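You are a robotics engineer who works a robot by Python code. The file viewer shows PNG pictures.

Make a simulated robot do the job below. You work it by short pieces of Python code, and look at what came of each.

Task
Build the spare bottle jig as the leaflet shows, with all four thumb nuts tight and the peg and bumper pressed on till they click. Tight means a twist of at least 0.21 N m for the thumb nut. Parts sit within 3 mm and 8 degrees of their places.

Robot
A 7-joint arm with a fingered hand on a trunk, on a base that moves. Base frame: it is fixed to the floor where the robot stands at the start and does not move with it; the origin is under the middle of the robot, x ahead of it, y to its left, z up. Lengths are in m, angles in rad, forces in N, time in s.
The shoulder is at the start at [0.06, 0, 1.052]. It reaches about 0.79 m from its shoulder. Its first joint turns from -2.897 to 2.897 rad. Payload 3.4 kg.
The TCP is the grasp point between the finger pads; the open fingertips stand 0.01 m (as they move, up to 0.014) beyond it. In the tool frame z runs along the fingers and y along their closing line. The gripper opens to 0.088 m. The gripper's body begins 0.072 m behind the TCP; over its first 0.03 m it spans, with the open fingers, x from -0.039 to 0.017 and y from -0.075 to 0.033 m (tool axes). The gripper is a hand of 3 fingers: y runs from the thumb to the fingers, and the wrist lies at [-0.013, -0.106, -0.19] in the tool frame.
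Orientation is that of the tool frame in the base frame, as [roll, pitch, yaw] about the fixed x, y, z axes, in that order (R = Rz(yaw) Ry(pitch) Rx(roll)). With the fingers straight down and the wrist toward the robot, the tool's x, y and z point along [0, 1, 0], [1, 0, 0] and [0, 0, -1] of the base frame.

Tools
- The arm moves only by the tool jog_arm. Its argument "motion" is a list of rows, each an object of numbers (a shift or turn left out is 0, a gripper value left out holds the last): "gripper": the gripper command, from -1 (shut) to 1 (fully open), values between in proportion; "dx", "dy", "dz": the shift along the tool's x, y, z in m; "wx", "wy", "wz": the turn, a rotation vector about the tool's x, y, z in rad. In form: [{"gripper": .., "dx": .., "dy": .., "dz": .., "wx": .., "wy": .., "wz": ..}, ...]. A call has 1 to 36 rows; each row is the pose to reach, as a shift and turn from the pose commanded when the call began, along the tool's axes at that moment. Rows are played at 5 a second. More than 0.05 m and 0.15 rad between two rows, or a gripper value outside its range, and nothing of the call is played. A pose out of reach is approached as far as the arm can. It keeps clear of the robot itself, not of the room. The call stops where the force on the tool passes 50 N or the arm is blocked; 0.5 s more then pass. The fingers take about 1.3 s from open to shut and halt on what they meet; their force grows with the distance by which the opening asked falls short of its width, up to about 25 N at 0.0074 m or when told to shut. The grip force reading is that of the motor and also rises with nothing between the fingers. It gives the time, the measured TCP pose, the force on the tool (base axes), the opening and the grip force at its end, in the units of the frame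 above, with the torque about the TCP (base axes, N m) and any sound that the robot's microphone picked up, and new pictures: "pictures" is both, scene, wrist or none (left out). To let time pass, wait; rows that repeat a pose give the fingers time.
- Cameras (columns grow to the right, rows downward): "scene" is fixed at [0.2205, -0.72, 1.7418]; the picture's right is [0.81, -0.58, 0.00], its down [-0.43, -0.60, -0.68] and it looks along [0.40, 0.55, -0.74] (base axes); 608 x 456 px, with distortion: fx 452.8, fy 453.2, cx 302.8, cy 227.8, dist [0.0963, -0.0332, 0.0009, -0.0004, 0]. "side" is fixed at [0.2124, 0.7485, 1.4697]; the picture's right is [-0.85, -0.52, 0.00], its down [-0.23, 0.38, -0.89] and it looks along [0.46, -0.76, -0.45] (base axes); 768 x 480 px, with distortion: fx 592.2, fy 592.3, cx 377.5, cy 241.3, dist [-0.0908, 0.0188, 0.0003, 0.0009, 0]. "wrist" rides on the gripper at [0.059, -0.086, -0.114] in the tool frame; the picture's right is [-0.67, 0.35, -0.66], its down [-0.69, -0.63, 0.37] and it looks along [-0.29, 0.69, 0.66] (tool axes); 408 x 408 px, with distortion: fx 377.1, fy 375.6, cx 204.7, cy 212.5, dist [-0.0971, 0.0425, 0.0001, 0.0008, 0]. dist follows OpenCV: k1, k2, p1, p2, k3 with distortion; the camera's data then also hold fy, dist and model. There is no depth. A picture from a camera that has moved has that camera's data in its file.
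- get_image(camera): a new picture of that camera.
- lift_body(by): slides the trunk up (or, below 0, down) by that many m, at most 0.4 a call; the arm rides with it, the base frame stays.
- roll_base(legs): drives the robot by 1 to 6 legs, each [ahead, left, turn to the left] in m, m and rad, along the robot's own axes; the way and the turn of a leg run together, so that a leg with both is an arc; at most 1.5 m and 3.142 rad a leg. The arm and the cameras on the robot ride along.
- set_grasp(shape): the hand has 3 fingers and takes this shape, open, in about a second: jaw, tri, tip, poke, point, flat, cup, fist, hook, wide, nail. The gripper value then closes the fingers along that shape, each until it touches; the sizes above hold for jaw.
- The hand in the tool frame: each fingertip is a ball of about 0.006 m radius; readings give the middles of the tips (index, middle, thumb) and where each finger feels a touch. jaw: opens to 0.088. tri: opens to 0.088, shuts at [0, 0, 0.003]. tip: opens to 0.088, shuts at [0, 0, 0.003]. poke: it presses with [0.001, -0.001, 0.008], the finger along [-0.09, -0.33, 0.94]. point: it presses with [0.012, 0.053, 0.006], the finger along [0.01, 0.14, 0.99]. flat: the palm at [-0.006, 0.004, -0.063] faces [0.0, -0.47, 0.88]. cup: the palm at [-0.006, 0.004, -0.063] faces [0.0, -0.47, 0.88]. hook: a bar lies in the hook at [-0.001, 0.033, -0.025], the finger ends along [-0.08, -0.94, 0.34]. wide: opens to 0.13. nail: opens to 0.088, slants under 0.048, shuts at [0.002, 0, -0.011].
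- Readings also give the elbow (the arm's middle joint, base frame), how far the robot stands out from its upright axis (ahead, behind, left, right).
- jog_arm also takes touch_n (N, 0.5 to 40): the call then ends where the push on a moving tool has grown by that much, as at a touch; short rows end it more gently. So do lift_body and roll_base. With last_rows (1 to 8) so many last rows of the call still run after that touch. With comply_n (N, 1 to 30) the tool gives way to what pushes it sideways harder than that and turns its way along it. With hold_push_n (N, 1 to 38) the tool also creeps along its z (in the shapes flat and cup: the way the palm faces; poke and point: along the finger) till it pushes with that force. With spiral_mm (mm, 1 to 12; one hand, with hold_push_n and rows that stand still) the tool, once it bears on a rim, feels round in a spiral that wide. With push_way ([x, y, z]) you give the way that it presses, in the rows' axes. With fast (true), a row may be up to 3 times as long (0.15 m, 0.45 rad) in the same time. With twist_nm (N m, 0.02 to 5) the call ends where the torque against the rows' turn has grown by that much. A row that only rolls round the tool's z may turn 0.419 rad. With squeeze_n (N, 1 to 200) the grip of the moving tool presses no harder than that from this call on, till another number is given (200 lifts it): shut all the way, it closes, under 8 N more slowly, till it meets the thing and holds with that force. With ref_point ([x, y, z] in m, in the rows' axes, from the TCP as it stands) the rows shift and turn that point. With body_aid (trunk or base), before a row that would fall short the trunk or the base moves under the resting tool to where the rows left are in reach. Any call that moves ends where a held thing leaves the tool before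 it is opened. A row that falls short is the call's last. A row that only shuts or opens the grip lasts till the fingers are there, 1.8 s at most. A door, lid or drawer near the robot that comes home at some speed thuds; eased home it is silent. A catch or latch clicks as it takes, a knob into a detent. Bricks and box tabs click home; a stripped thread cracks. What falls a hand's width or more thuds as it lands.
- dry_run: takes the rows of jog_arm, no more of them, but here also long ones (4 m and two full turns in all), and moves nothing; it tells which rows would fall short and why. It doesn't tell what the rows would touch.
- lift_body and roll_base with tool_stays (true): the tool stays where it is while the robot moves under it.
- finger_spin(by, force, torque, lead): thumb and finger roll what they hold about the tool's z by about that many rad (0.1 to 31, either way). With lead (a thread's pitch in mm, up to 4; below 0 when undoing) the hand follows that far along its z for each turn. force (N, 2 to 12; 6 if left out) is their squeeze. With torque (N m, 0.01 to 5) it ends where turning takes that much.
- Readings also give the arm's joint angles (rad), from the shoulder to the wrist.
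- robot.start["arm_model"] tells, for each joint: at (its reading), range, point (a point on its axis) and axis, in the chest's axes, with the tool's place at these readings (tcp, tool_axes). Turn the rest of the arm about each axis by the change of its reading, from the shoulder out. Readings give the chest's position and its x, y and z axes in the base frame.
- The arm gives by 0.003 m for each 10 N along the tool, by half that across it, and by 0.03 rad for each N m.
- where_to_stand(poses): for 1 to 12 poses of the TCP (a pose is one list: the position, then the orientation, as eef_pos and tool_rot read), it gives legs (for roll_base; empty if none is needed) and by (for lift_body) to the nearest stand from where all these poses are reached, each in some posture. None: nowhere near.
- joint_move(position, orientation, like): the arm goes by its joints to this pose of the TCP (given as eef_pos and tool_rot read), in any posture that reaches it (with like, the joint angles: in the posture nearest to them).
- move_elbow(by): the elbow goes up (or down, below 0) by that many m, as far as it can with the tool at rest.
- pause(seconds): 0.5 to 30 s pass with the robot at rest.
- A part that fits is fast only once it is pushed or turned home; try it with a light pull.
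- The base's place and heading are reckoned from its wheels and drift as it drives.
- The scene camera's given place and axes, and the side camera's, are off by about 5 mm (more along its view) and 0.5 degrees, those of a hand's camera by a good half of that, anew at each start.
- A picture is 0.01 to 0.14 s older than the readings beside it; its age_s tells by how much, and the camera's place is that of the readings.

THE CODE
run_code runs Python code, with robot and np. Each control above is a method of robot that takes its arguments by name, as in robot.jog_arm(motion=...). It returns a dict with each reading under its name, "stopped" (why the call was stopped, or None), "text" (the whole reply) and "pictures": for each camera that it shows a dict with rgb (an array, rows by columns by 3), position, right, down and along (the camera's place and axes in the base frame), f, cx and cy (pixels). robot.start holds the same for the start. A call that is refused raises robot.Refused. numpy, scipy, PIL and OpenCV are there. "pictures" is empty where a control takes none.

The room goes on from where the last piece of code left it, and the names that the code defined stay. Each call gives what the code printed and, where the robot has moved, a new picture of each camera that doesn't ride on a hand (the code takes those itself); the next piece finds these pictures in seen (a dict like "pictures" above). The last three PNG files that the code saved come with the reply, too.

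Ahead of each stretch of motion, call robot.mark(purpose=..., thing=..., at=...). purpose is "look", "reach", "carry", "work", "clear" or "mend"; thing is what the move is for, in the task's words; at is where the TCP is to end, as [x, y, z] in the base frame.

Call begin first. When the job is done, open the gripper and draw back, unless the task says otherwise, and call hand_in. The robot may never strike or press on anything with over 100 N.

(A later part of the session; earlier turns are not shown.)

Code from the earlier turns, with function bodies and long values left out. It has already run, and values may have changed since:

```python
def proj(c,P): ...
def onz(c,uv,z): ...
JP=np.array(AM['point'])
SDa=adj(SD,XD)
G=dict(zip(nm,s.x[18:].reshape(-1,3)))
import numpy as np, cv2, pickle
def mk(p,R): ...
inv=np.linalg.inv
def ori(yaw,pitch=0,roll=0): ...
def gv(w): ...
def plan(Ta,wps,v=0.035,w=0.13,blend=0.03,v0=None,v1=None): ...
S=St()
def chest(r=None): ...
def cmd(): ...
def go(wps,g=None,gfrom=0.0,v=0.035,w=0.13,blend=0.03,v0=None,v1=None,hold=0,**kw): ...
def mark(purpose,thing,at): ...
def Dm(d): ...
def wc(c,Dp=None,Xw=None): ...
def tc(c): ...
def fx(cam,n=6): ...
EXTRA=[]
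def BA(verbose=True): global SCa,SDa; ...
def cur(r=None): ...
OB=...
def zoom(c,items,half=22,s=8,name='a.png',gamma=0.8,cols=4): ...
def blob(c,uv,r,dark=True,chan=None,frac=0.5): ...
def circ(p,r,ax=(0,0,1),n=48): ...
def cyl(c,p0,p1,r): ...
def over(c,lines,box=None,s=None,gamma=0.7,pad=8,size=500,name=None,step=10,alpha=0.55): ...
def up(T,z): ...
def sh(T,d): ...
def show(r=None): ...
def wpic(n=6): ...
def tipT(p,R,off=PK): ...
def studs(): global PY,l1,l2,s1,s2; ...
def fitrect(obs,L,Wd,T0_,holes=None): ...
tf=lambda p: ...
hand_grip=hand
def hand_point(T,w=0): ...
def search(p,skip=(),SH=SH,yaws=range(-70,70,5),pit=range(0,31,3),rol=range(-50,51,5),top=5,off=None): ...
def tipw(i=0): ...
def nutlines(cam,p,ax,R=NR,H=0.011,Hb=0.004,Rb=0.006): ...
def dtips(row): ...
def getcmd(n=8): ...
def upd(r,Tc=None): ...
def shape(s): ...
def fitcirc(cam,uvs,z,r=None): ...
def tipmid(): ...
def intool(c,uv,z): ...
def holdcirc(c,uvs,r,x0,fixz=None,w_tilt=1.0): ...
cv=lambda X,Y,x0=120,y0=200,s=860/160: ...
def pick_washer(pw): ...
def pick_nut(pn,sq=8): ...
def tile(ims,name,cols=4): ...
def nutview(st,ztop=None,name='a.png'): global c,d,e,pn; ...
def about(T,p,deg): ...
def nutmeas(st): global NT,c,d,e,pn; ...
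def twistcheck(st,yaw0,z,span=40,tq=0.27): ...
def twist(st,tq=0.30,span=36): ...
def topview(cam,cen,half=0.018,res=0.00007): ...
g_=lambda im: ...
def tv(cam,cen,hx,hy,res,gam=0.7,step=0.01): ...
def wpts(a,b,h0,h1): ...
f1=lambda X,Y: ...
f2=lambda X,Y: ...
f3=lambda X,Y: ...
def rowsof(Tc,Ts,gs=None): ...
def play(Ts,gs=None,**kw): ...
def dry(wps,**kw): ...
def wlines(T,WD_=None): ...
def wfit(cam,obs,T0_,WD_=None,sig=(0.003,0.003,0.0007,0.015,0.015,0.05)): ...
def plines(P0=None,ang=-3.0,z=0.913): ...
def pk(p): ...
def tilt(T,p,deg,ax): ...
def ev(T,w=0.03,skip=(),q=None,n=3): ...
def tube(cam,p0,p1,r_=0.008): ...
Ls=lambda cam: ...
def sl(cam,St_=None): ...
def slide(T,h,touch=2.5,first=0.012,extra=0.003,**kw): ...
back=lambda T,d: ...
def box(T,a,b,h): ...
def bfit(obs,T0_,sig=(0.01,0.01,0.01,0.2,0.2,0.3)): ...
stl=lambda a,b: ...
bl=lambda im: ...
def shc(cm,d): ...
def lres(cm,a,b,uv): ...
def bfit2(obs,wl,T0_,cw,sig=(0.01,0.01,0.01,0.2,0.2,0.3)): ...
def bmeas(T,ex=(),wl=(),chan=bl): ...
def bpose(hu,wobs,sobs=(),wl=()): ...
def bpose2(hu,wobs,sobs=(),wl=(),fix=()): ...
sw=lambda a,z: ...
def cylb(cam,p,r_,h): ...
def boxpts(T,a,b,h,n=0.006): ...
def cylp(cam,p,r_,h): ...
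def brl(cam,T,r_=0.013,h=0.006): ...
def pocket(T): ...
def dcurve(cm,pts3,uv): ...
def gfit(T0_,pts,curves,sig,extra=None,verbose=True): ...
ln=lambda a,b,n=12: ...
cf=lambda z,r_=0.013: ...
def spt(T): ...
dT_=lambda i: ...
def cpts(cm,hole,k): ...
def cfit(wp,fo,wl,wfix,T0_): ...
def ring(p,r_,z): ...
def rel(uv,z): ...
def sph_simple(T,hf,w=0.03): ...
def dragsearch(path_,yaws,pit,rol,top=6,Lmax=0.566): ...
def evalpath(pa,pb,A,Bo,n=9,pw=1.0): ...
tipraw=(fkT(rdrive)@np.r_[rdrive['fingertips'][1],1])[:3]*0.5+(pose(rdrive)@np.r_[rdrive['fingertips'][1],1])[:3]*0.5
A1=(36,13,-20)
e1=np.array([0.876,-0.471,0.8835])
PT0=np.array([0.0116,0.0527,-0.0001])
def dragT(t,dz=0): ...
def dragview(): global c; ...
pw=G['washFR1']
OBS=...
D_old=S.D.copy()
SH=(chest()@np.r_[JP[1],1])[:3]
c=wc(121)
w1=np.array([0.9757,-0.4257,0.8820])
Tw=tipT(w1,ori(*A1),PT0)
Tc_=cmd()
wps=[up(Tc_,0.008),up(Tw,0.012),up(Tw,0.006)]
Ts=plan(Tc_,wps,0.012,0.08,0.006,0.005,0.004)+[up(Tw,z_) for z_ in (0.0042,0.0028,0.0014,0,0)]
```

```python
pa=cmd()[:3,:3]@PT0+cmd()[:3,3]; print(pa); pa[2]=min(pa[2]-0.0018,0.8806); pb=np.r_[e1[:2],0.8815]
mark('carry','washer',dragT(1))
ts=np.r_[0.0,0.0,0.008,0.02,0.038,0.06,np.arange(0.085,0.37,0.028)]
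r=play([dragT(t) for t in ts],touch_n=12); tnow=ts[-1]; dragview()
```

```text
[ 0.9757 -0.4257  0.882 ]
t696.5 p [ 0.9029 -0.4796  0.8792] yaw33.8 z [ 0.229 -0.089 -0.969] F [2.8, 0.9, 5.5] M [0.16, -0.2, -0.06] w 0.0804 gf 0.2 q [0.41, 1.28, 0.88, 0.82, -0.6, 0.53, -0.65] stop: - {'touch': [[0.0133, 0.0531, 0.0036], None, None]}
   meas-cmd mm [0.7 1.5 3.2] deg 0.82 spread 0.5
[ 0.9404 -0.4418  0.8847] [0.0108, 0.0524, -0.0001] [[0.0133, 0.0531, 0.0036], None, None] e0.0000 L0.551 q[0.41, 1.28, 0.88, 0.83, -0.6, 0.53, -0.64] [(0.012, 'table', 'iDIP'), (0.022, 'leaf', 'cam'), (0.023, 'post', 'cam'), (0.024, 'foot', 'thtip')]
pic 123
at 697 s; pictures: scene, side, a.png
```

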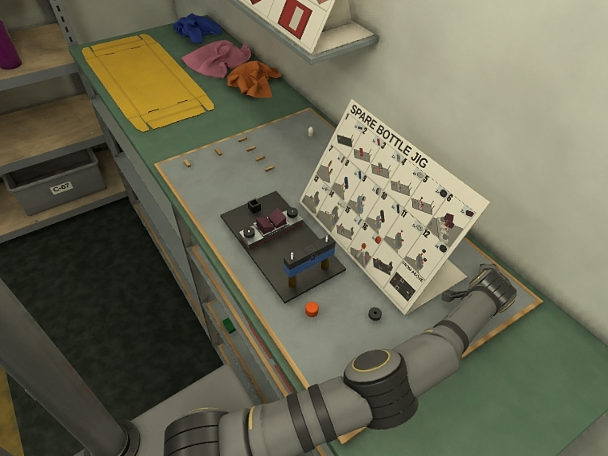

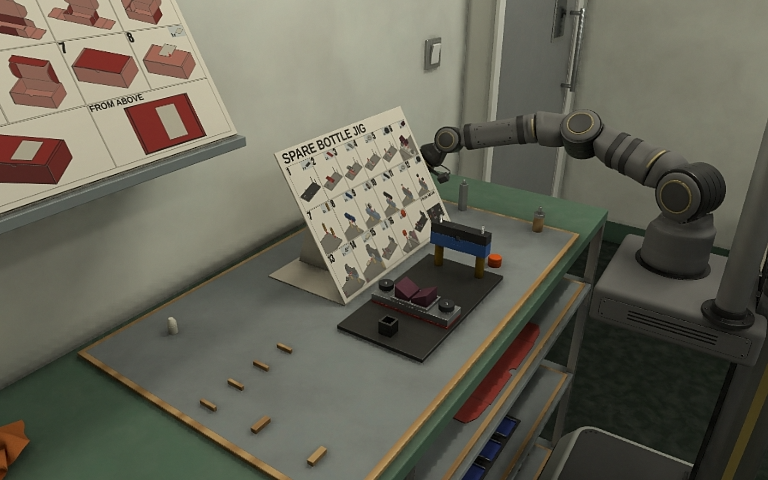

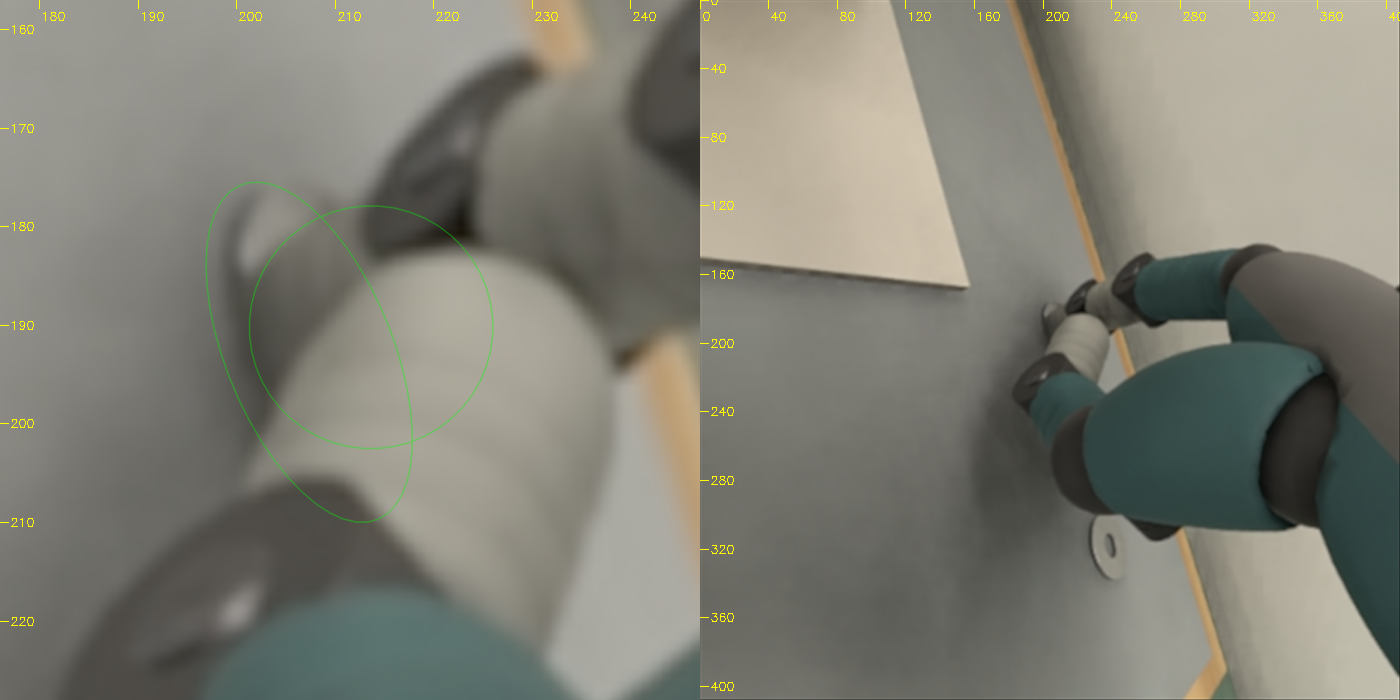

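```python
pb[2]=0.8812
ts=np.r_[tnow+0.012,np.arange(tnow+0.035,0.99,0.027),1.0]
r=play([dragT(t) for t in ts],touch_n=10); dragview()
```

```text
t701.8 p [ 0.8377 -0.5071  0.8841] yaw31.0 z [-0.047  0.032 -0.998] F [2.4, 0.3, 4.3] M [0.2, -0.23, -0.04] w 0.0001 gf 0.0 q [0.55, 1.2, 0.92, 0.92, -0.48, 0.81, -0.6] stop: - {'touch': [[0.0103, 0.0559, 0.0037], None, None]}
   meas-cmd mm [1.  0.8 1.6] deg 0.65 spread 0.5
[ 0.8775 -0.4698  0.8829] [0.0114, 0.0533, 0.0005] [[0.0103, 0.0559, 0.0037], None, None] e0.0000 L0.542 q[0.55, 1.2, 0.92, 0.93, -0.47, 0.8, -0.6] [(0.013, 'table', 'iDIP'), (0.017, 'nutFR', 'mDIP'), (0.029, 'post', 'cam'), (0.036, 'foot', 'iDIP')]
pic 124
at 702 s; pictures: scene, side, a.png
```

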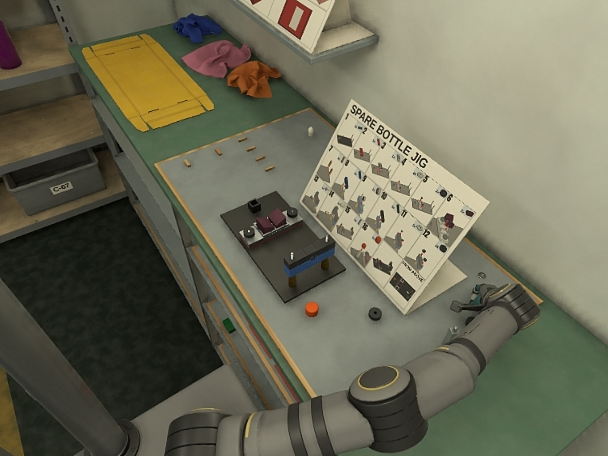

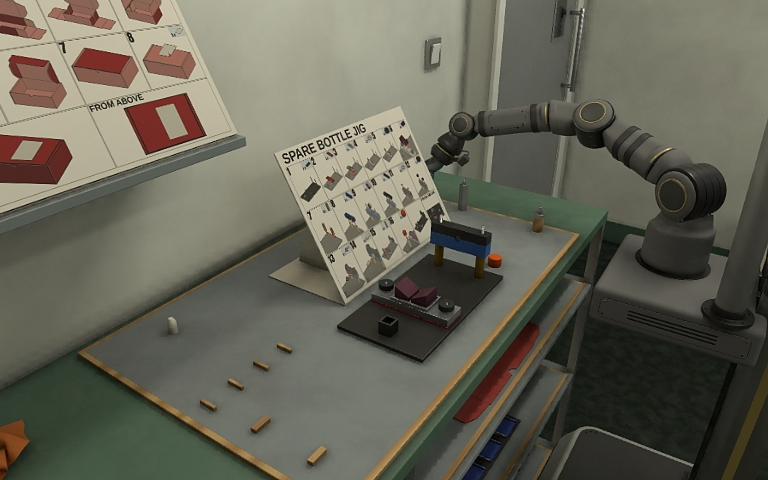

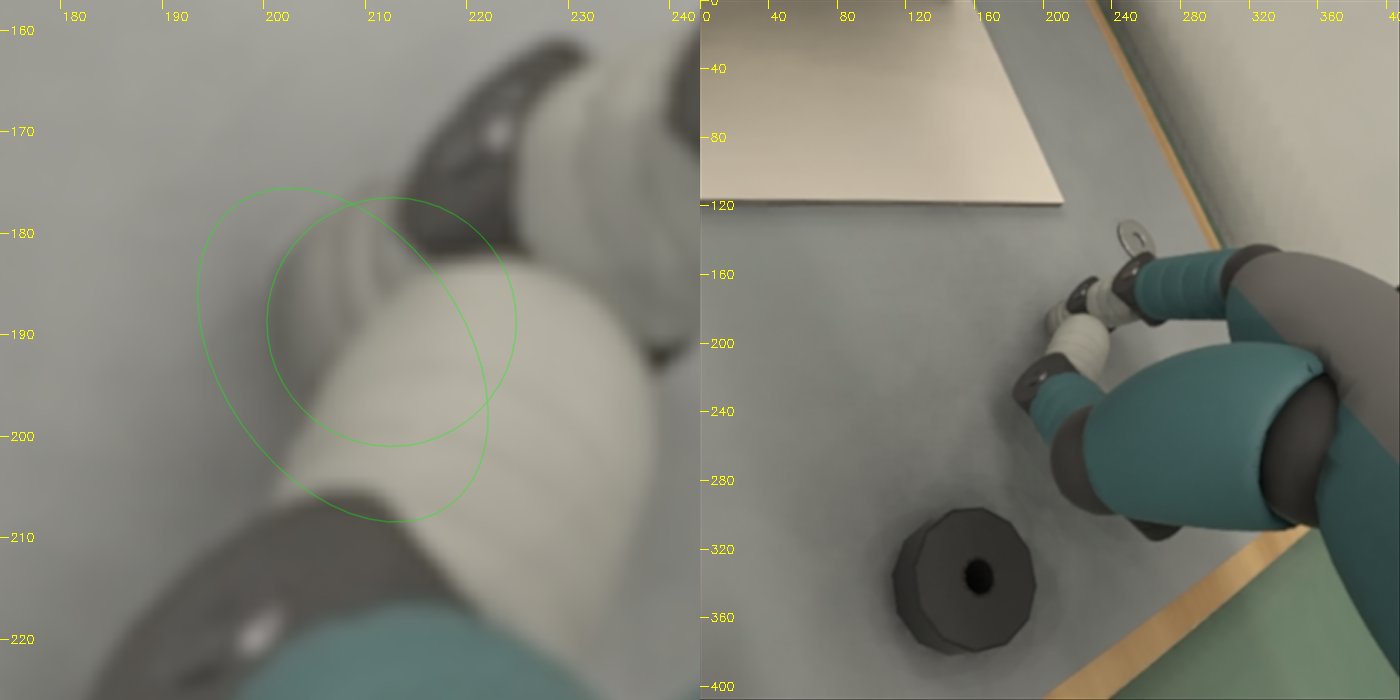

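```python
o1=blob(c,(253.5,139.5),5); print(o1)
zoom(c,[('w1',(254,139.6)),('nut',blob(c,(162.5,336.5),18)[0]),('foot',(212.3,118.0))],half=20,s=12)
print(proj(c,G['standR']),onz(c,np.array([254,139.6]),0.8809),onz(c,blob(c,(162.5,336.5),18)[0],0.8936))
e=fx('scene'); zoom(e,[('w1',(482,275.5))],half=10,s=24,name='b.png'); print(onz(e,np.array([482,275.5]),0.8809))
```

```text
(array([254.9893, 138.6376]), array([ 4.476 , 11.4077]))
[[211.9155 117.3229]] [ 0.9335 -0.4454  0.8809] [ 0.8114 -0.5177  0.8936]
[ 0.9324 -0.4469  0.8809]
at 702 s; pictures: a.png, b.png
```

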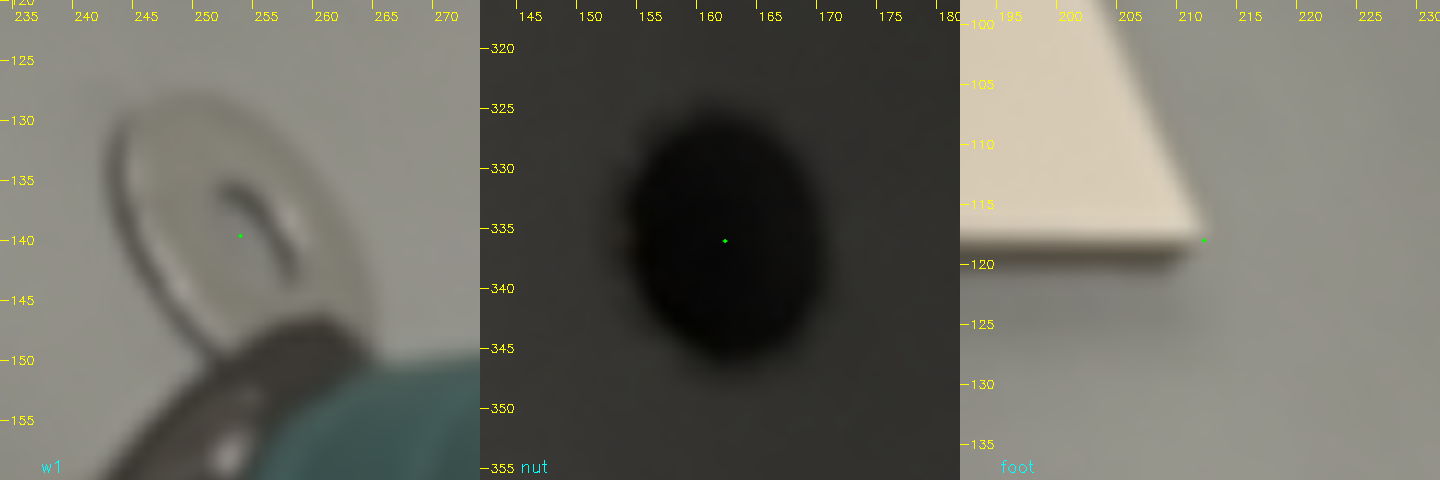

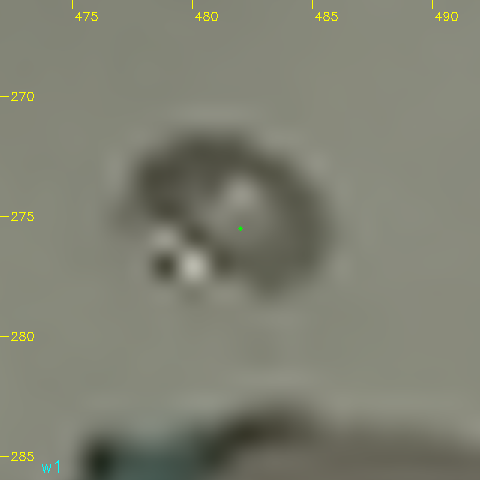

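```python
G['nutFR']=np.array([0.8110,-0.5176,0.8934])
wn=np.array([0.9338,-0.4454]); en=np.array([0.876,-0.470]); u_=(wn-en)/np.linalg.norm(wn-en)
A1=(34,7,-11); B1=(31,-2,2); pa=np.r_[wn+0.004*u_,0.8810]; pb=np.r_[en,0.8812]
print(evalpath(pa+[0,0,0.003],pb+[0,0,0.003],A1,B1))
Tw=dragT(0); mark('mend','washer',Tw)
Tc_=cmd(); wps=[up(Tc_,0.010),up(Tw,0.014),up(Tw,0.008)]
Ts=plan(Tc_,wps,0.018,0.08,0.006,0.006,0.004)+[up(Tw,z_) for z_ in (0.0055,0.0035,0.0016,0)]
r=play(Ts)
mark('carry','washer',dragT(1))
ts=[0.03,0.09,0.17,0.26,0.36,0.46,0.56,0.66,0.76,0.86,0.94,1.0]
r=play([dragT(t) for t in ts]); dragview()
```

```text
(0.017, 0.553, [(0.012, 'table', 'iDIP', 0.0), (0.017, 'nutFR', 'mDIP', 1.0), (0.018, 'post', 'cam', 0.25), (0.02, 'foot', 'iDIP', 0.12)])
t704.8 p [ 0.9001 -0.4818  0.8791] yaw34.1 z [ 0.217 -0.084 -0.973] F [-0.9, -0.6, 4.3] M [0.22, -0.17, 0.01] w 0.0001 gf 0.0 q [0.41, 1.28, 0.87, 0.81, -0.56, 0.55, -0.68] stop: - {'touch': [[0.0122, 0.0543, 0.0027], None, None]}
   meas-cmd mm [-0.1  0.8  2.5] deg 0.75 spread 0.4
t707.9 p [ 0.8394 -0.5073  0.8867] yaw30.9 z [-0.036  0.021 -0.999] F [1.9, 0.8, 7.6] M [0.33, -0.33, -0.01] w 0.0001 gf 0.0 q [0.56, 1.2, 0.94, 0.94, -0.52, 0.79, -0.58] stop: - {'touch': [[0.0143, 0.0545, 0.0045], None, None]}
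   meas-cmd mm [ 2.6 -0.2  4.2] deg 0.85 spread 0.6
[ 0.8776 -0.4698  0.8864] [0.0125, 0.052, -0.0003] [[0.0143, 0.0545, 0.0045], None, None] e0.0000 L0.541 q[0.56, 1.2, 0.94, 0.95, -0.51, 0.79, -0.58] [(0.016, 'table', 'iDIP'), (0.02, 'nutFR', 'mDIP'), (0.031, 'post', 'cam'), (0.038, 'foot', 'iDIP')]
pic 125
at 708 s; pictures: scene, side, a.png
```

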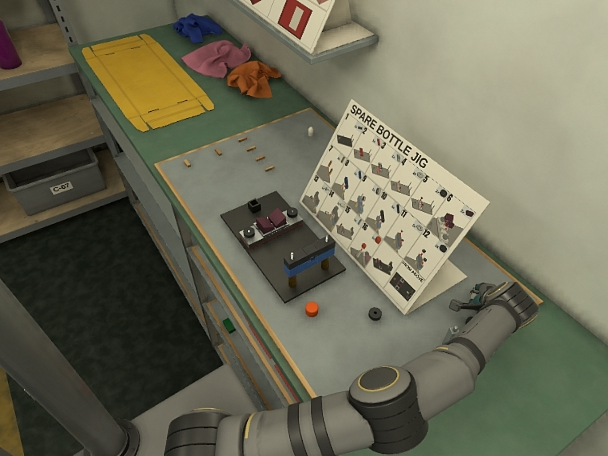

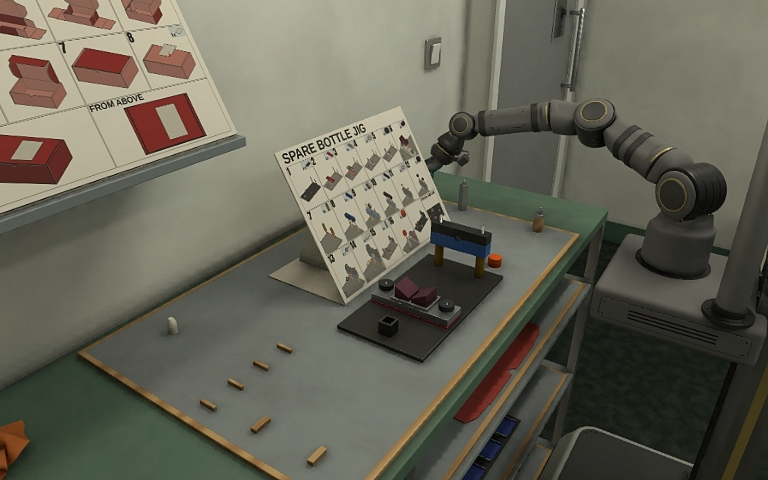

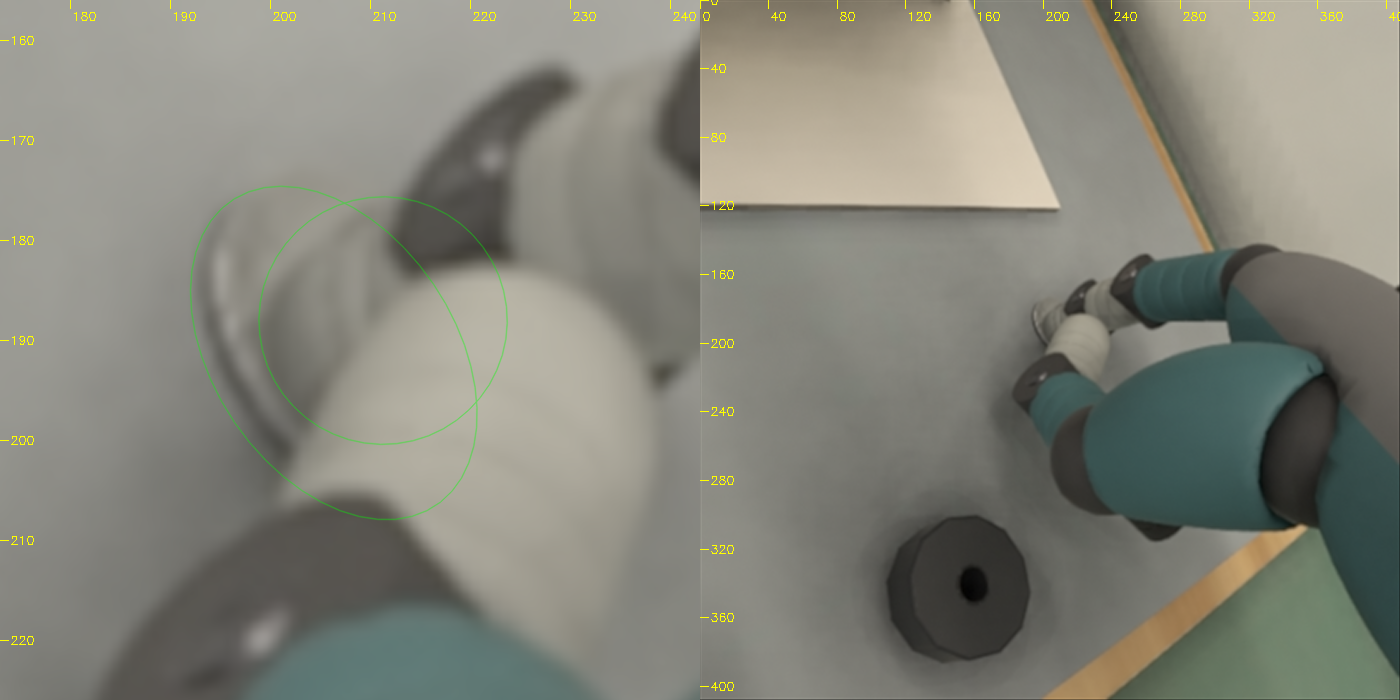

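```python
OB['nutFR']=OB['nutFR']+[0.0012,-0.0008,0]
wn=G['washFR2'][:2].copy(); en=np.array([0.887,-0.517]); u_=(wn-en)/np.linalg.norm(wn-en)
pa=np.r_[wn+0.0035*u_,0.8815]; pb=np.r_[en,0.8820]
for A,Bo in [((20,5,-4),(20,0,0)),((22,5,-6),(22,0,-2)),((16,4,0),(16,0,2)),((25,5,-8),(25,0,-4)),((20,3,-4),(20,-2,0))]:
    print(A,Bo,evalpath(pa+[0,0,0.003],pb+[0,0,0.003],A,Bo))
```

```text
(20, 5, -4) (20, 0, 0) (0.016, 0.551, [(0.014, 'table', 'iDIP', 0.0), (0.016, 'post', 'cam', 0.25), (0.02, 'nutFR', 'thIP', 1.0), (0.052, 'leaf', 'cam', 0.0)])
(22, 5, -6) (22, 0, -2) (0.013, 0.551, [(0.013, 'post', 'cam', 0.25), (0.013, 'table', 'iDIP', 0.0), (0.02, 'nutFR', 'thIP', 1.0), (0.054, 'leaf', 'cam', 0.0)])
(16, 4, 0) (16, 0, 2) (0.02, 0.553, [(0.014, 'table', 'iDIP', 0.0), (0.02, 'nutFR', 'thIP', 1.0), (0.022, 'post', 'cam', 0.5), (0.048, 'leaf', 'cam', 0.0)])
(25, 5, -8) (25, 0, -4) (0.01, 0.552, [(0.01, 'post', 'cam', 0.12), (0.013, 'table', 'iDIP', 0.0), (0.02, 'nutFR', 'thIP', 1.0), (0.059, 'leaf', 'cam', 0.0)])
(20, 3, -4) (20, -2, 0) (0.022, 0.556, [(0.014, 'table', 'iDIP', 0.0), (0.022, 'nutFR', 'thIP', 1.0), (0.023, 'post', 'cam', 0.12), (0.051, 'leaf', 'cam', 0.0)])
at 708 s; pictures: none, as the robot has not moved
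```

```python
A1=(22,3,-5); B1=(22,-2,0); print(evalpath(pa+[0,0,0.003],pb+[0,0,0.003],A1,B1))
Tw=dragT(0); mark('reach','washer',Tw)
Tc_=cmd(); wps=[up(Tc_,0.014),up(Tw,0.015),up(Tw,0.008)]
Ts=plan(Tc_,wps,0.018,0.08,0.006,0.005,0.004)+[up(Tw,z_) for z_ in (0.0055,0.0035,0.0016,0)]
r=play(Ts)
if r['wrist_force'][2]<3.2: pa[2]-=0.001; pb[2]-=0.001
mark('carry','washer',dragT(1))
ts=[0.04,0.12,0.23,0.36,0.50,0.64,0.78,0.91,1.0]
r=play([dragT(t) for t in ts]); dragview()
```

```text
(0.021, 0.558, [(0.014, 'table', 'iDIP', 0.0), (0.021, 'post', 'cam', 0.12), (0.022, 'nutFR', 'thIP', 1.0), (0.054, 'leaf', 'cam', 0.0)])
t710.6 p [ 0.8896 -0.5324  0.8823] yaw22.1 z [ 0.087 -0.058 -0.995] F [-0.8, 0.7, 4.6] M [0.13, -0.23, 0.0] w 0.0001 gf 0.0 q [0.43, 1.27, 0.83, 0.73, -0.57, 0.67, -0.48] stop: - {'touch': [[0.0119, 0.0556, 0.0025], None, None]}
   meas-cmd mm [ 0.1 -0.6  2.7] deg 0.40 spread 0.7
t712.8 p [ 0.8446 -0.5475  0.8876] yaw21.9 z [-0.022 -0.011 -1.   ] F [2.5, 0.2, 4.6] M [0.13, -0.21, -0.02] w 0.0808 gf 0.0 q [0.57, 1.16, 0.84, 0.96, -0.52, 0.72, -0.46] stop: - {'touch': [[0.0113, 0.0557, 0.0042], None, None]}
   meas-cmd mm [ 2.1 -0.   3.9] deg 0.59 spread 0.6
[ 0.8897 -0.518   0.8861] [0.0105, 0.0529, 0.0002] [[0.0113, 0.0557, 0.0042], None, None] e0.0000 L0.539 q[0.58, 1.15, 0.84, 0.97, -0.52, 0.72, -0.46] [(0.016, 'table', 'iDIP'), (0.024, 'nutFR', 'thIP'), (0.03, 'post', 'cam'), (0.08, 'foot', 'iDIP')]
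pic 126
at 713 s; pictures: scene, side, a.png
```

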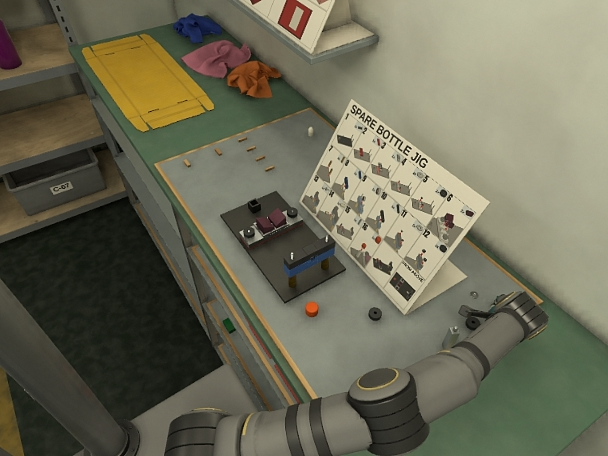

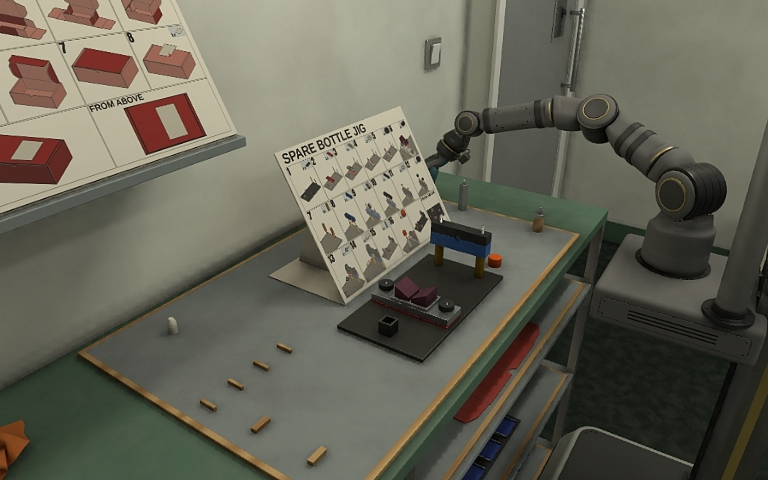

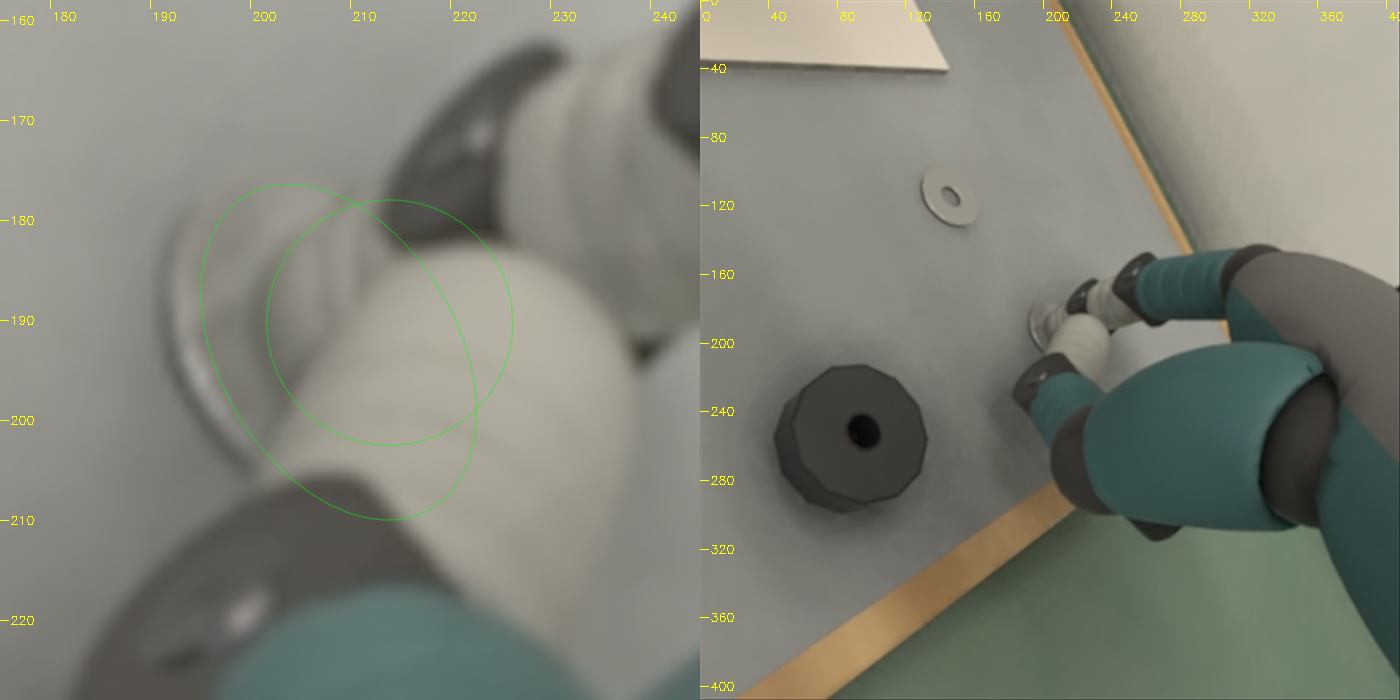

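```python
for l_ in S.log:
    if l_.get('shape')=='nail': print(l_['time_s'],l_['eef_pos'],np.degrees(l_['tool_rot']).round(1),l_['wrist_force'],l_['grip_width'],l_['gripper_force'],l_['fingertips'][0],l_['fingertips'][2],(l_['stopped'] or '')[:40])
print([(p_['id'],p_['r']['time_s']) for p_ in S.pics if p_['r'].get('shape')=='nail'])
b1=blob(c,(146,115),7); print(b1,onz(c,np.array([145.6,115]),0.8809))
```

```text
2.8 [0.5461, -0.1004, 1.1061] [179.9  -0.1  87.1] [-0.3, 0.7, -0.6] 0.0882 0.0 [0.0015, 0.0497, 0.0018] [0.0003, -0.0499, 0.0006] 
6.3 [0.8551, 0.1006, 0.9264] [-179.9    0.1   75.3] [-0.6, -0.1, 0.4] 0.0599 0.0 [0.0003, 0.0362, -0.0037] [0.0006, -0.0378, -0.0045] 
10.5 [0.8584, 0.1029, 0.8797] [-180.     0.2   75.2] [-0.1, -0.7, 1.2] 0.0545 0.3 [-0.0007, 0.0327, -0.007] [0.0002, -0.0337, -0.0086] stopped in row 15: the force on the tool
11.9 [0.8557, 0.1028, 0.8778] [178.9   0.1  75.2] [0.2, 0.6, 0.8] 0.0459 1.4 [0.0007, 0.028, -0.0099] [0.0011, -0.0302, -0.0089] 
13.6 [0.8575, 0.1033, 0.8777] [178.9   0.1  75.3] [-1.6, 2.0, 4.3] 0.0426 7.5 [-0.0002, 0.0276, -0.0096] [-0.0001, -0.0296, -0.011] 
15.0 [0.8559, 0.1026, 0.9057] [178.9   0.2  75.3] [-0.2, 0.0, -1.1] 0.0425 8.0 [-0.0004, 0.0278, -0.01] [-0.0001, -0.0296, -0.011] 
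19.3 [0.6112, -0.0487, 0.9305] [178.8  -0.3  -2.8] [-0.1, 0.5, -0.7] 0.0422 7.6 [-0.0004, 0.0278, -0.01] [-0.0001, -0.0296, -0.011] 
22.0 [0.6136, -0.0466, 0.922] [178.8  -5.2  -3.3] [-0.5, -0.1, 0.3] 0.0422 8.3 [-0.0004, 0.0278, -0.01] [-0.0001, -0.0296, -0.011] stopped in row 11: the force on the tool
24.9 [0.615, -0.0476, 0.8937] [178.8  -5.2  -3.3] [0.2, -0.8, 1.1] 0.0422 7.9 [-0.0004, 0.0278, -0.01] [-0.0001, -0.0296, -0.011] 
26.4 [0.6132, -0.0467, 0.8875] [178.8  -5.2  -3.3] [-0.2, 0.0, 0.2] 0.0422 7.7 [-0.0004, 0.0278, -0.01] [-0.0001, -0.0296, -0.011] stopped in row 5: the force on the tool 
28.2 [0.6135, -0.0509, 0.8935] [179.3  -5.4  -3.4] [-0.5, -4.1, 10.8] 0.0595 0.0 [-0.0003, 0.0364, -0.004] [0.0003, -0.0361, -0.0035] 
29.7 [0.6157, -0.0445, 0.9446] [178.4  -5.   -3.2] [0.4, -0.9, -0.7] 0.0601 0.1 [-0.0003, 0.0364, -0.004] [0.0002, -0.0365, -0.0032] 
134.3 [0.893, 0.2794, 0.9206] [178.1   0.2 101.6] [0.0, -0.3, 0.4] 0.0812 0.0 [0.0012, 0.0482, 0.0022] [0.0007, -0.0456, 0.0028] 
136.7 [0.9003, 0.2824, 0.8879] [178.5  -0.2 102. ] [0.6, 0.6, 0.1] 0.0288 0.0 [0.0009, 0.0205, -0.0108] [0.0006, -0.0208, -0.0118] 
139.0 [0.8961, 0.2796, 0.8741] [178.5  -0.2 102. ] [-0.2, -0.5, 0.8] 0.0285 0.1 [0.0009, 0.0205, -0.0108] [0.001, -0.0209, -0.0125] stopped in row 8: the force on the tool 
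139.8 [0.8956, 0.2794, 0.8742] [178.5  -0.2 102. ] [0.7, 0.0, 3.4] 0.0284 0.1 [0.0009, 0.0205, -0.0108] [0.0006, -0.0198, -0.0104] 
141.2 [0.8946, 0.2782, 0.8748] [178.5  -0.1 102.2] [0.0, -0.9, 2.8] 0.0127 5.4 [0.0025, 0.0106, -0.0102] [0.0016, -0.0151, -0.0127] 
142.5 [0.8963, 0.2803, 0.9001] [178.5  -0.2 102.2] [0.6, 0.6, -0.1] 0.0116 5.1 [0.0027, 0.0097, -0.0095] [0.0015, -0.0159, -0.0109] 
147.1 [0.6721, -0.0549, 0.9227] [178.9   0.1  10. ] [0.5, 0.0, 0.1] 0.0116 4.9 [0.0027, 0.0097, -0.0095] [0.0015, -0.0159, -0.0109] 
151.0 [0.6719, -0.0538, 0.9017] [178.9   0.1  10. ] [-0.2, 0.2, 0.6] 0.0112 3.4 [0.002, 0.0102, -0.0092] [0.0033, -0.0156, -0.011] stopped in row 11: the force on the tool
152.6 [0.6732, -0.0536, 0.9044] [178.9   0.1  10. ] [-0.1, 0.0, -0.1] 0.0277 0.1 [0.0012, 0.0202, -0.0101] [0.0012, -0.0211, -0.011] 
157.7 [0.4792, -0.4604, 0.8867] [178.8  -0.2  19.9] [0.7, 0.2, 1.0] 0.0277 0.0 [0.0012, 0.0202, -0.0101] [0.0012, -0.0211, -0.011] 
159.7 [0.4763, -0.4611, 0.8748] [178.8  -0.2  19.9] [1.1, 1.3, 1.8] 0.0278 0.1 [0.0012, 0.0202, -0.0101] [0.002, -0.0208, -0.0121] stopped in row 8: the force on the tool 
161.6 [0.4762, -0.4612, 0.8747] [178.7  -0.2  19.9] [0.2, -2.3, 4.3] 0.0115 5.0 [0.0017, 0.0111, -0.0094] [0.0015, -0.0149, -0.0111] 
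162.9 [0.4755, -0.4616, 0.9] [178.8  -0.2  19.9] [-0.6, 0.0, 0.7] 0.011 3.3 [0.0027, 0.0098, -0.0112] [0.0015, -0.0149, -0.0111] 
165.9 [0.4848, -0.1538, 0.9595] [178.9  -0.1  11.9] [-0.9, -0.1, -0.1] 0.0001 0.0 [0.0032, 0.0036, -0.0097] [0.0027, -0.0083, -0.0115] stopped in row 13: the held thing left t
167.8 [0.4826, -0.1567, 0.8876] [178.8  -0.1  12. ] [0.3, 0.1, -0.4] 0.0269 0.1 [0.0012, 0.0203, -0.0116] [0.0021, -0.0196, -0.0111] 
169.9 [0.4826, -0.159, 0.8747] [178.8  -0.1  12. ] [-0.3, 0.2, 1.9] 0.0281 0.0 [0.0012, 0.0203, -0.0116] [0.0011, -0.0204, -0.0112] stopped in row 8: the force on the tool 
171.8 [0.4827, -0.1595, 0.8743] [178.6  -0.1  12. ] [0.1, -0.4, 4.4] 0.014 5.1 [0.0017, 0.0096, -0.0114] [0.0017, -0.0154, -0.0125] 
173.0 [0.4827, -0.157, 0.8931] [178.8  -0.1  12. ] [-0.2, -0.2, 0.1] 0.0104 4.9 [0.0034, 0.0098, -0.0097] [0.0024, -0.0156, -0.0106] 
175.9 [0.5494, -0.0466, 0.9242] [179.    0.1   7.7] [-0.1, 1.0, 0.1] 0.0104 5.1 [0.0034, 0.0098, -0.0097] [0.0024, -0.0156, -0.0106] 
178.4 [0.5506, -0.047, 0.9049] [179.   -0.1   7.7] [-0.2, 1.3, 0.8] 0.0103 4.7 [0.0024, 0.0116, -0.0108] [0.0017, -0.0145, -0.0123] 
179.3 [0.5493, -0.0478, 0.9061] [179.2   0.    7.7] [0.6, 0.4, -0.3] 0.0245 0.0 [0.0019, 0.0186, -0.0106] [0.002, -0.0195, -0.0118] 
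182.4 [0.5996, 0.2533, 0.9412] [179.9   0.2  54.6] [0.0, 0.4, 0.9] 0.0284 0.1 [0.0015, 0.0192, -0.0105] [0.0009, -0.0208, -0.0124] 
[(2, 6.3), (3, 10.5), (4, 13.6), (5, 15.0), (6, 19.3), (7, 22.0), (8, 24.9), (9, 29.7), (33, 136.7), (34, 139.8), (35, 141.2), (36, 142.5), (37, 147.1), (38, 151.0), (39, 157.7), (40, 162.9), (41, 165.9), (42, 167.8), (43, 173.0), (44, 175.9), (45, 178.4)]
(array([146.1033, 114.1226]), array([ 7.9524, 15.0376])) [ 0.8789 -0.4707  0.8809]
at 713 s; pictures: none, as the robot has not moved
```

```python
ims=[]
for i_ in (35,36,37,40,43,44):
    t_=tc(i_); ims.append(over(t_,[circ([0.0015,-0.0025,-0.0058],0.009),circ([0.0015,-0.0025,-0.0058],0.0033)],size=480,pad=12,alpha=0.35,gamma=0.8))
tile(ims,'a.png',3)
```

```text
at 713 s; pictures: a.png
```

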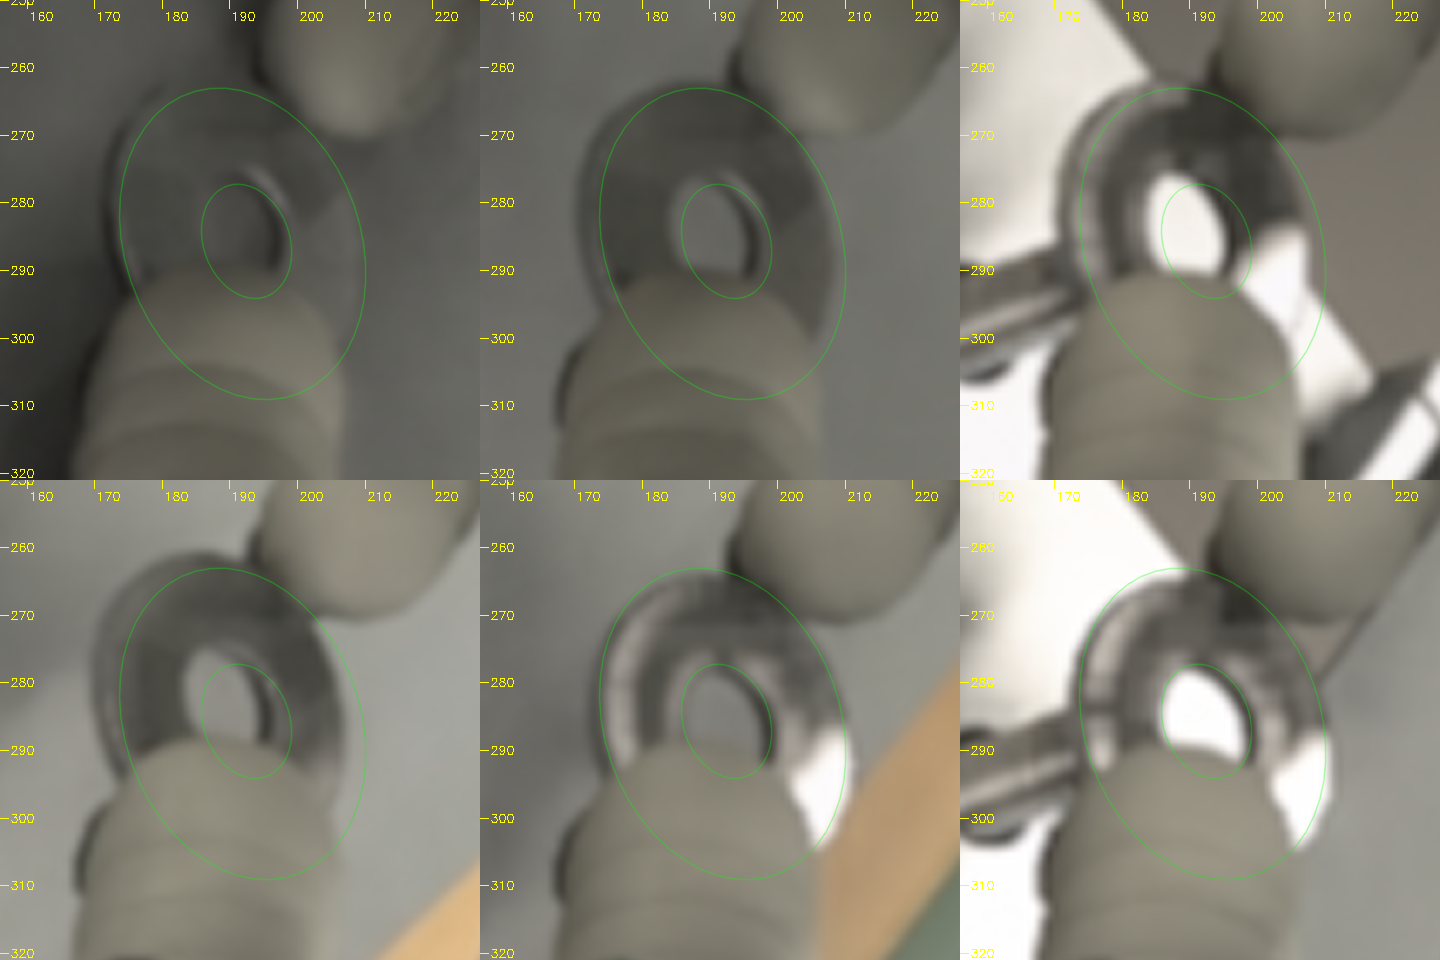

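```python
hand=hand_grip
wb=np.array([0.8885,-0.5180,0.8809]); Rn=ori(17,1.3,0)
Tp=mk(wb+[0,0,-0.0056],Rn); Tp=sh(Tp,-(Rn@[0.0004,-0.0015,0]))
Thi=mk([0.872,-0.523,0.925],Rn)
print(ev(Thi,0.088,n=4)); print(ev(Tp,0.028,n=4))
mark('reach','washer',Tp)
Tc_=cmd()
r=go([up(Tc_,0.016),Thi],v=0.02,v0=0.005,blend=0.01)
shape('nail')
r=go([up(Tp,0.026),up(Tp,0.0125)],g=gv(0.028),v=0.008,v1=0.004,blend=0.01,hold=1)
c=wc(wpic()); print(r['fingertips'])
over(c,[circ(wb,0.009),circ(wb,0.0033)],size=800,pad=30,name='a.png',alpha=0.4,gamma=0.8);
```

```text
e0.0000 L0.550 q[0.46, 1.13, 0.8, 0.85, -0.52, 0.74, -0.32] [(0.05, 'nutFR', 'thumb'), (0.052, 'leaf', 'cam'), (0.063, 'table', 'thumb'), (0.065, 'post', 'cam')]
e0.0000 L0.564 q[0.37, 1.3, 0.79, 0.65, -0.54, 0.73, -0.37] [(0.013, 'table', 'finger'), (0.03, 'post', 'cam'), (0.033, 'nutFR', 'thumb'), (0.035, 'leaf', 'cam')]
t714.6 p [ 0.8719 -0.5233  0.9244] yaw17.1 z [ 0.021  0.003 -1.   ] F [0.1, -0.4, -0.6] M [0.06, 0.02, 0.0] w 0.0808 gf 0.0 q [0.45, 1.13, 0.8, 0.83, -0.52, 0.74, -0.33] stop: - {}
   meas-cmd mm [-0.2 -0.4 -0.7] deg 0.20 spread 0.5
t715.5 p [ 0.8719 -0.5226  0.9247] yaw17.1 z [ 0.023  0.004 -1.   ] F [-0.1, 1.0, 0.4] M [-0.04, -0.02, 0.01] w 0.0769 gf 0.1 q [0.45, 1.13, 0.8, 0.83, -0.52, 0.74, -0.33] stop: - {}
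   meas-cmd mm [-0.2  0.4 -0.3] deg 0.19 spread 3.4
t718.2 p [ 0.8903 -0.5164  0.8865] yaw17.2 z [ 0.022  0.004 -1.   ] F [-0.1, 0.0, -0.8] M [0.01, -0.01, 0.0] w 0.0281 gf 0.1 q [0.35, 1.29, 0.78, 0.61, -0.52, 0.77, -0.38] stop: - {}
   meas-cmd mm [ 0.2  1.5 -1.4] deg 0.25 spread 0.8
pic 127
[[0.0006, 0.0199, -0.0107], [-0.0066, -0.0035, -0.0385], [0.0023, -0.0213, -0.0113]]
at 718 s; pictures: scene, side, a.png
```

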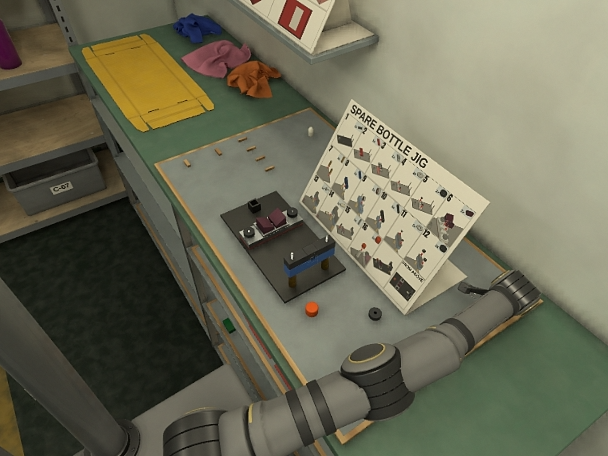

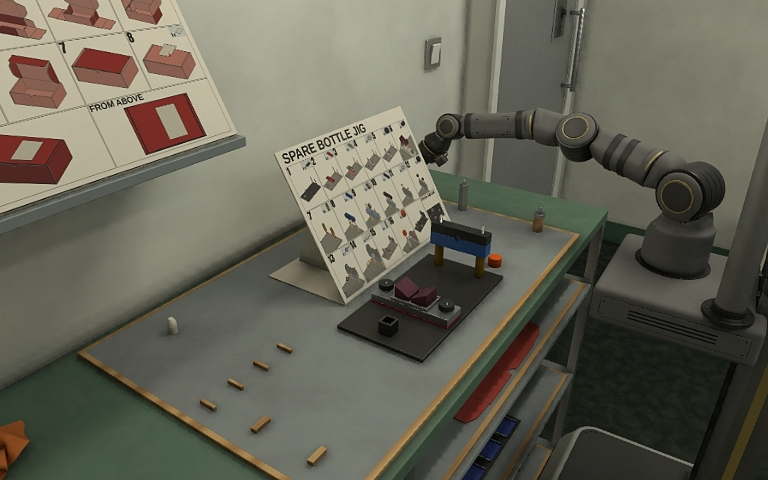

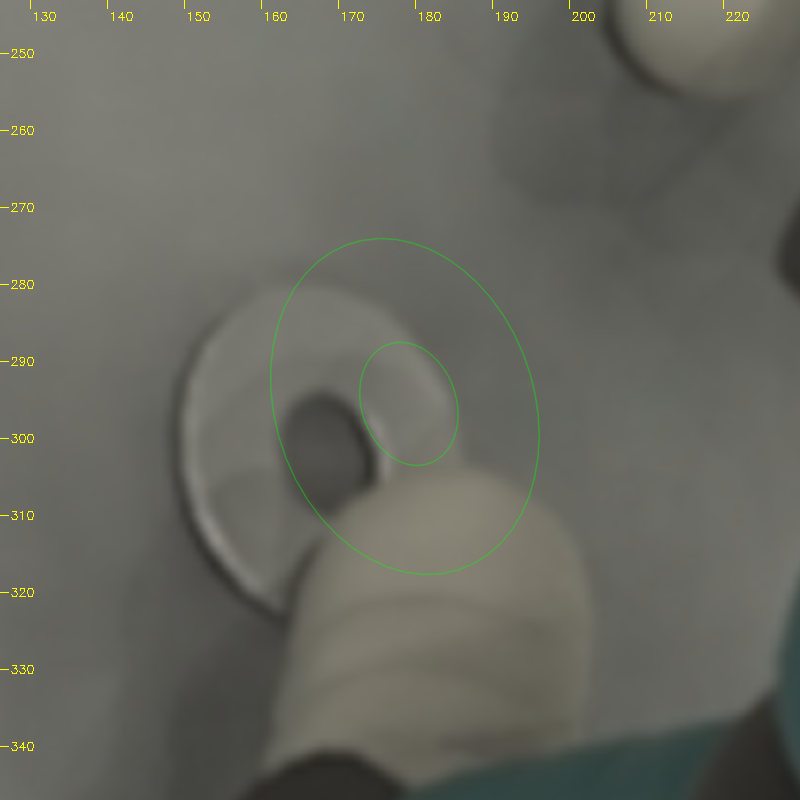

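```python
pw=onz(c,np.array([168.7,302.2]),0.8805); print(pw,(inv(cur())@np.r_[pw,1])[:3])
mark('reach','washer',pw-[0,0,0.0056])
pick_washer(pw)
def washview(st=None,name='a.png'):
    global c
    c=wc(wpic()); t_=tc(c['id']); L_=[circ([0.0012,-0.0025,-0.0058],0.009),circ([0.0012,-0.0025,-0.0058],0.0033)]
    if st is not None:
        Ti_=inv(cur()); g_=lambda p:(Ti_@np.r_[p,1])[:3]; L_+=cyl(t_,g_(st),g_(st-[0,0,0.015]),0.003)
    over(t_,L_,size=800,pad=14,alpha=0.35,gamma=0.8,name=name)
washview()
```

```text
[ 0.8825 -0.5171  0.8805] [ 0.0017 -0.0078  0.0058]
t720.8 p [ 0.8841 -0.5181  0.8741] yaw17.2 z [ 0.022  0.004 -1.   ] F [1.5, 0.5, 1.6] M [-0.02, 0.0, 0.02] w 0.0282 gf 0.1 q [0.39, 1.27, 0.77, 0.71, -0.52, 0.7, -0.37] stop: stopped in row 9: the force on the tool changed by as much as was asked; the commanded pos {'touch': [[0.0037, 0.0173, -0.0046], None, [0.0012, -0.0221, -0.0044]]}
   meas-cmd mm [0.2 0.4 0.1] deg 0.30 spread 0.7
t722.6 p [ 0.8843 -0.518   0.8741] yaw17.2 z [ 0.023  0.004 -1.   ] F [1.0, -0.7, 4.3] M [0.02, 0.01, -0.05] w 0.0124 gf 5.0 q [0.39, 1.27, 0.77, 0.72, -0.52, 0.7, -0.37] stop: - {'mean force': [0.34, -0.36, 3.25], 'touch': [[0.003, 0.0062, -0.0051], None, [-0.0007, -0.013, -0.0048]]}
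   meas-cmd mm [-0.7  1.4  2.3] deg 0.30 spread 0.5
[[0.0035, 0.0099, -0.0102], [-0.0066, -0.0035, -0.0385], [0.0019, -0.0159, -0.0111]]
pic 128
at 723 s; pictures: scene, side, a.png
```

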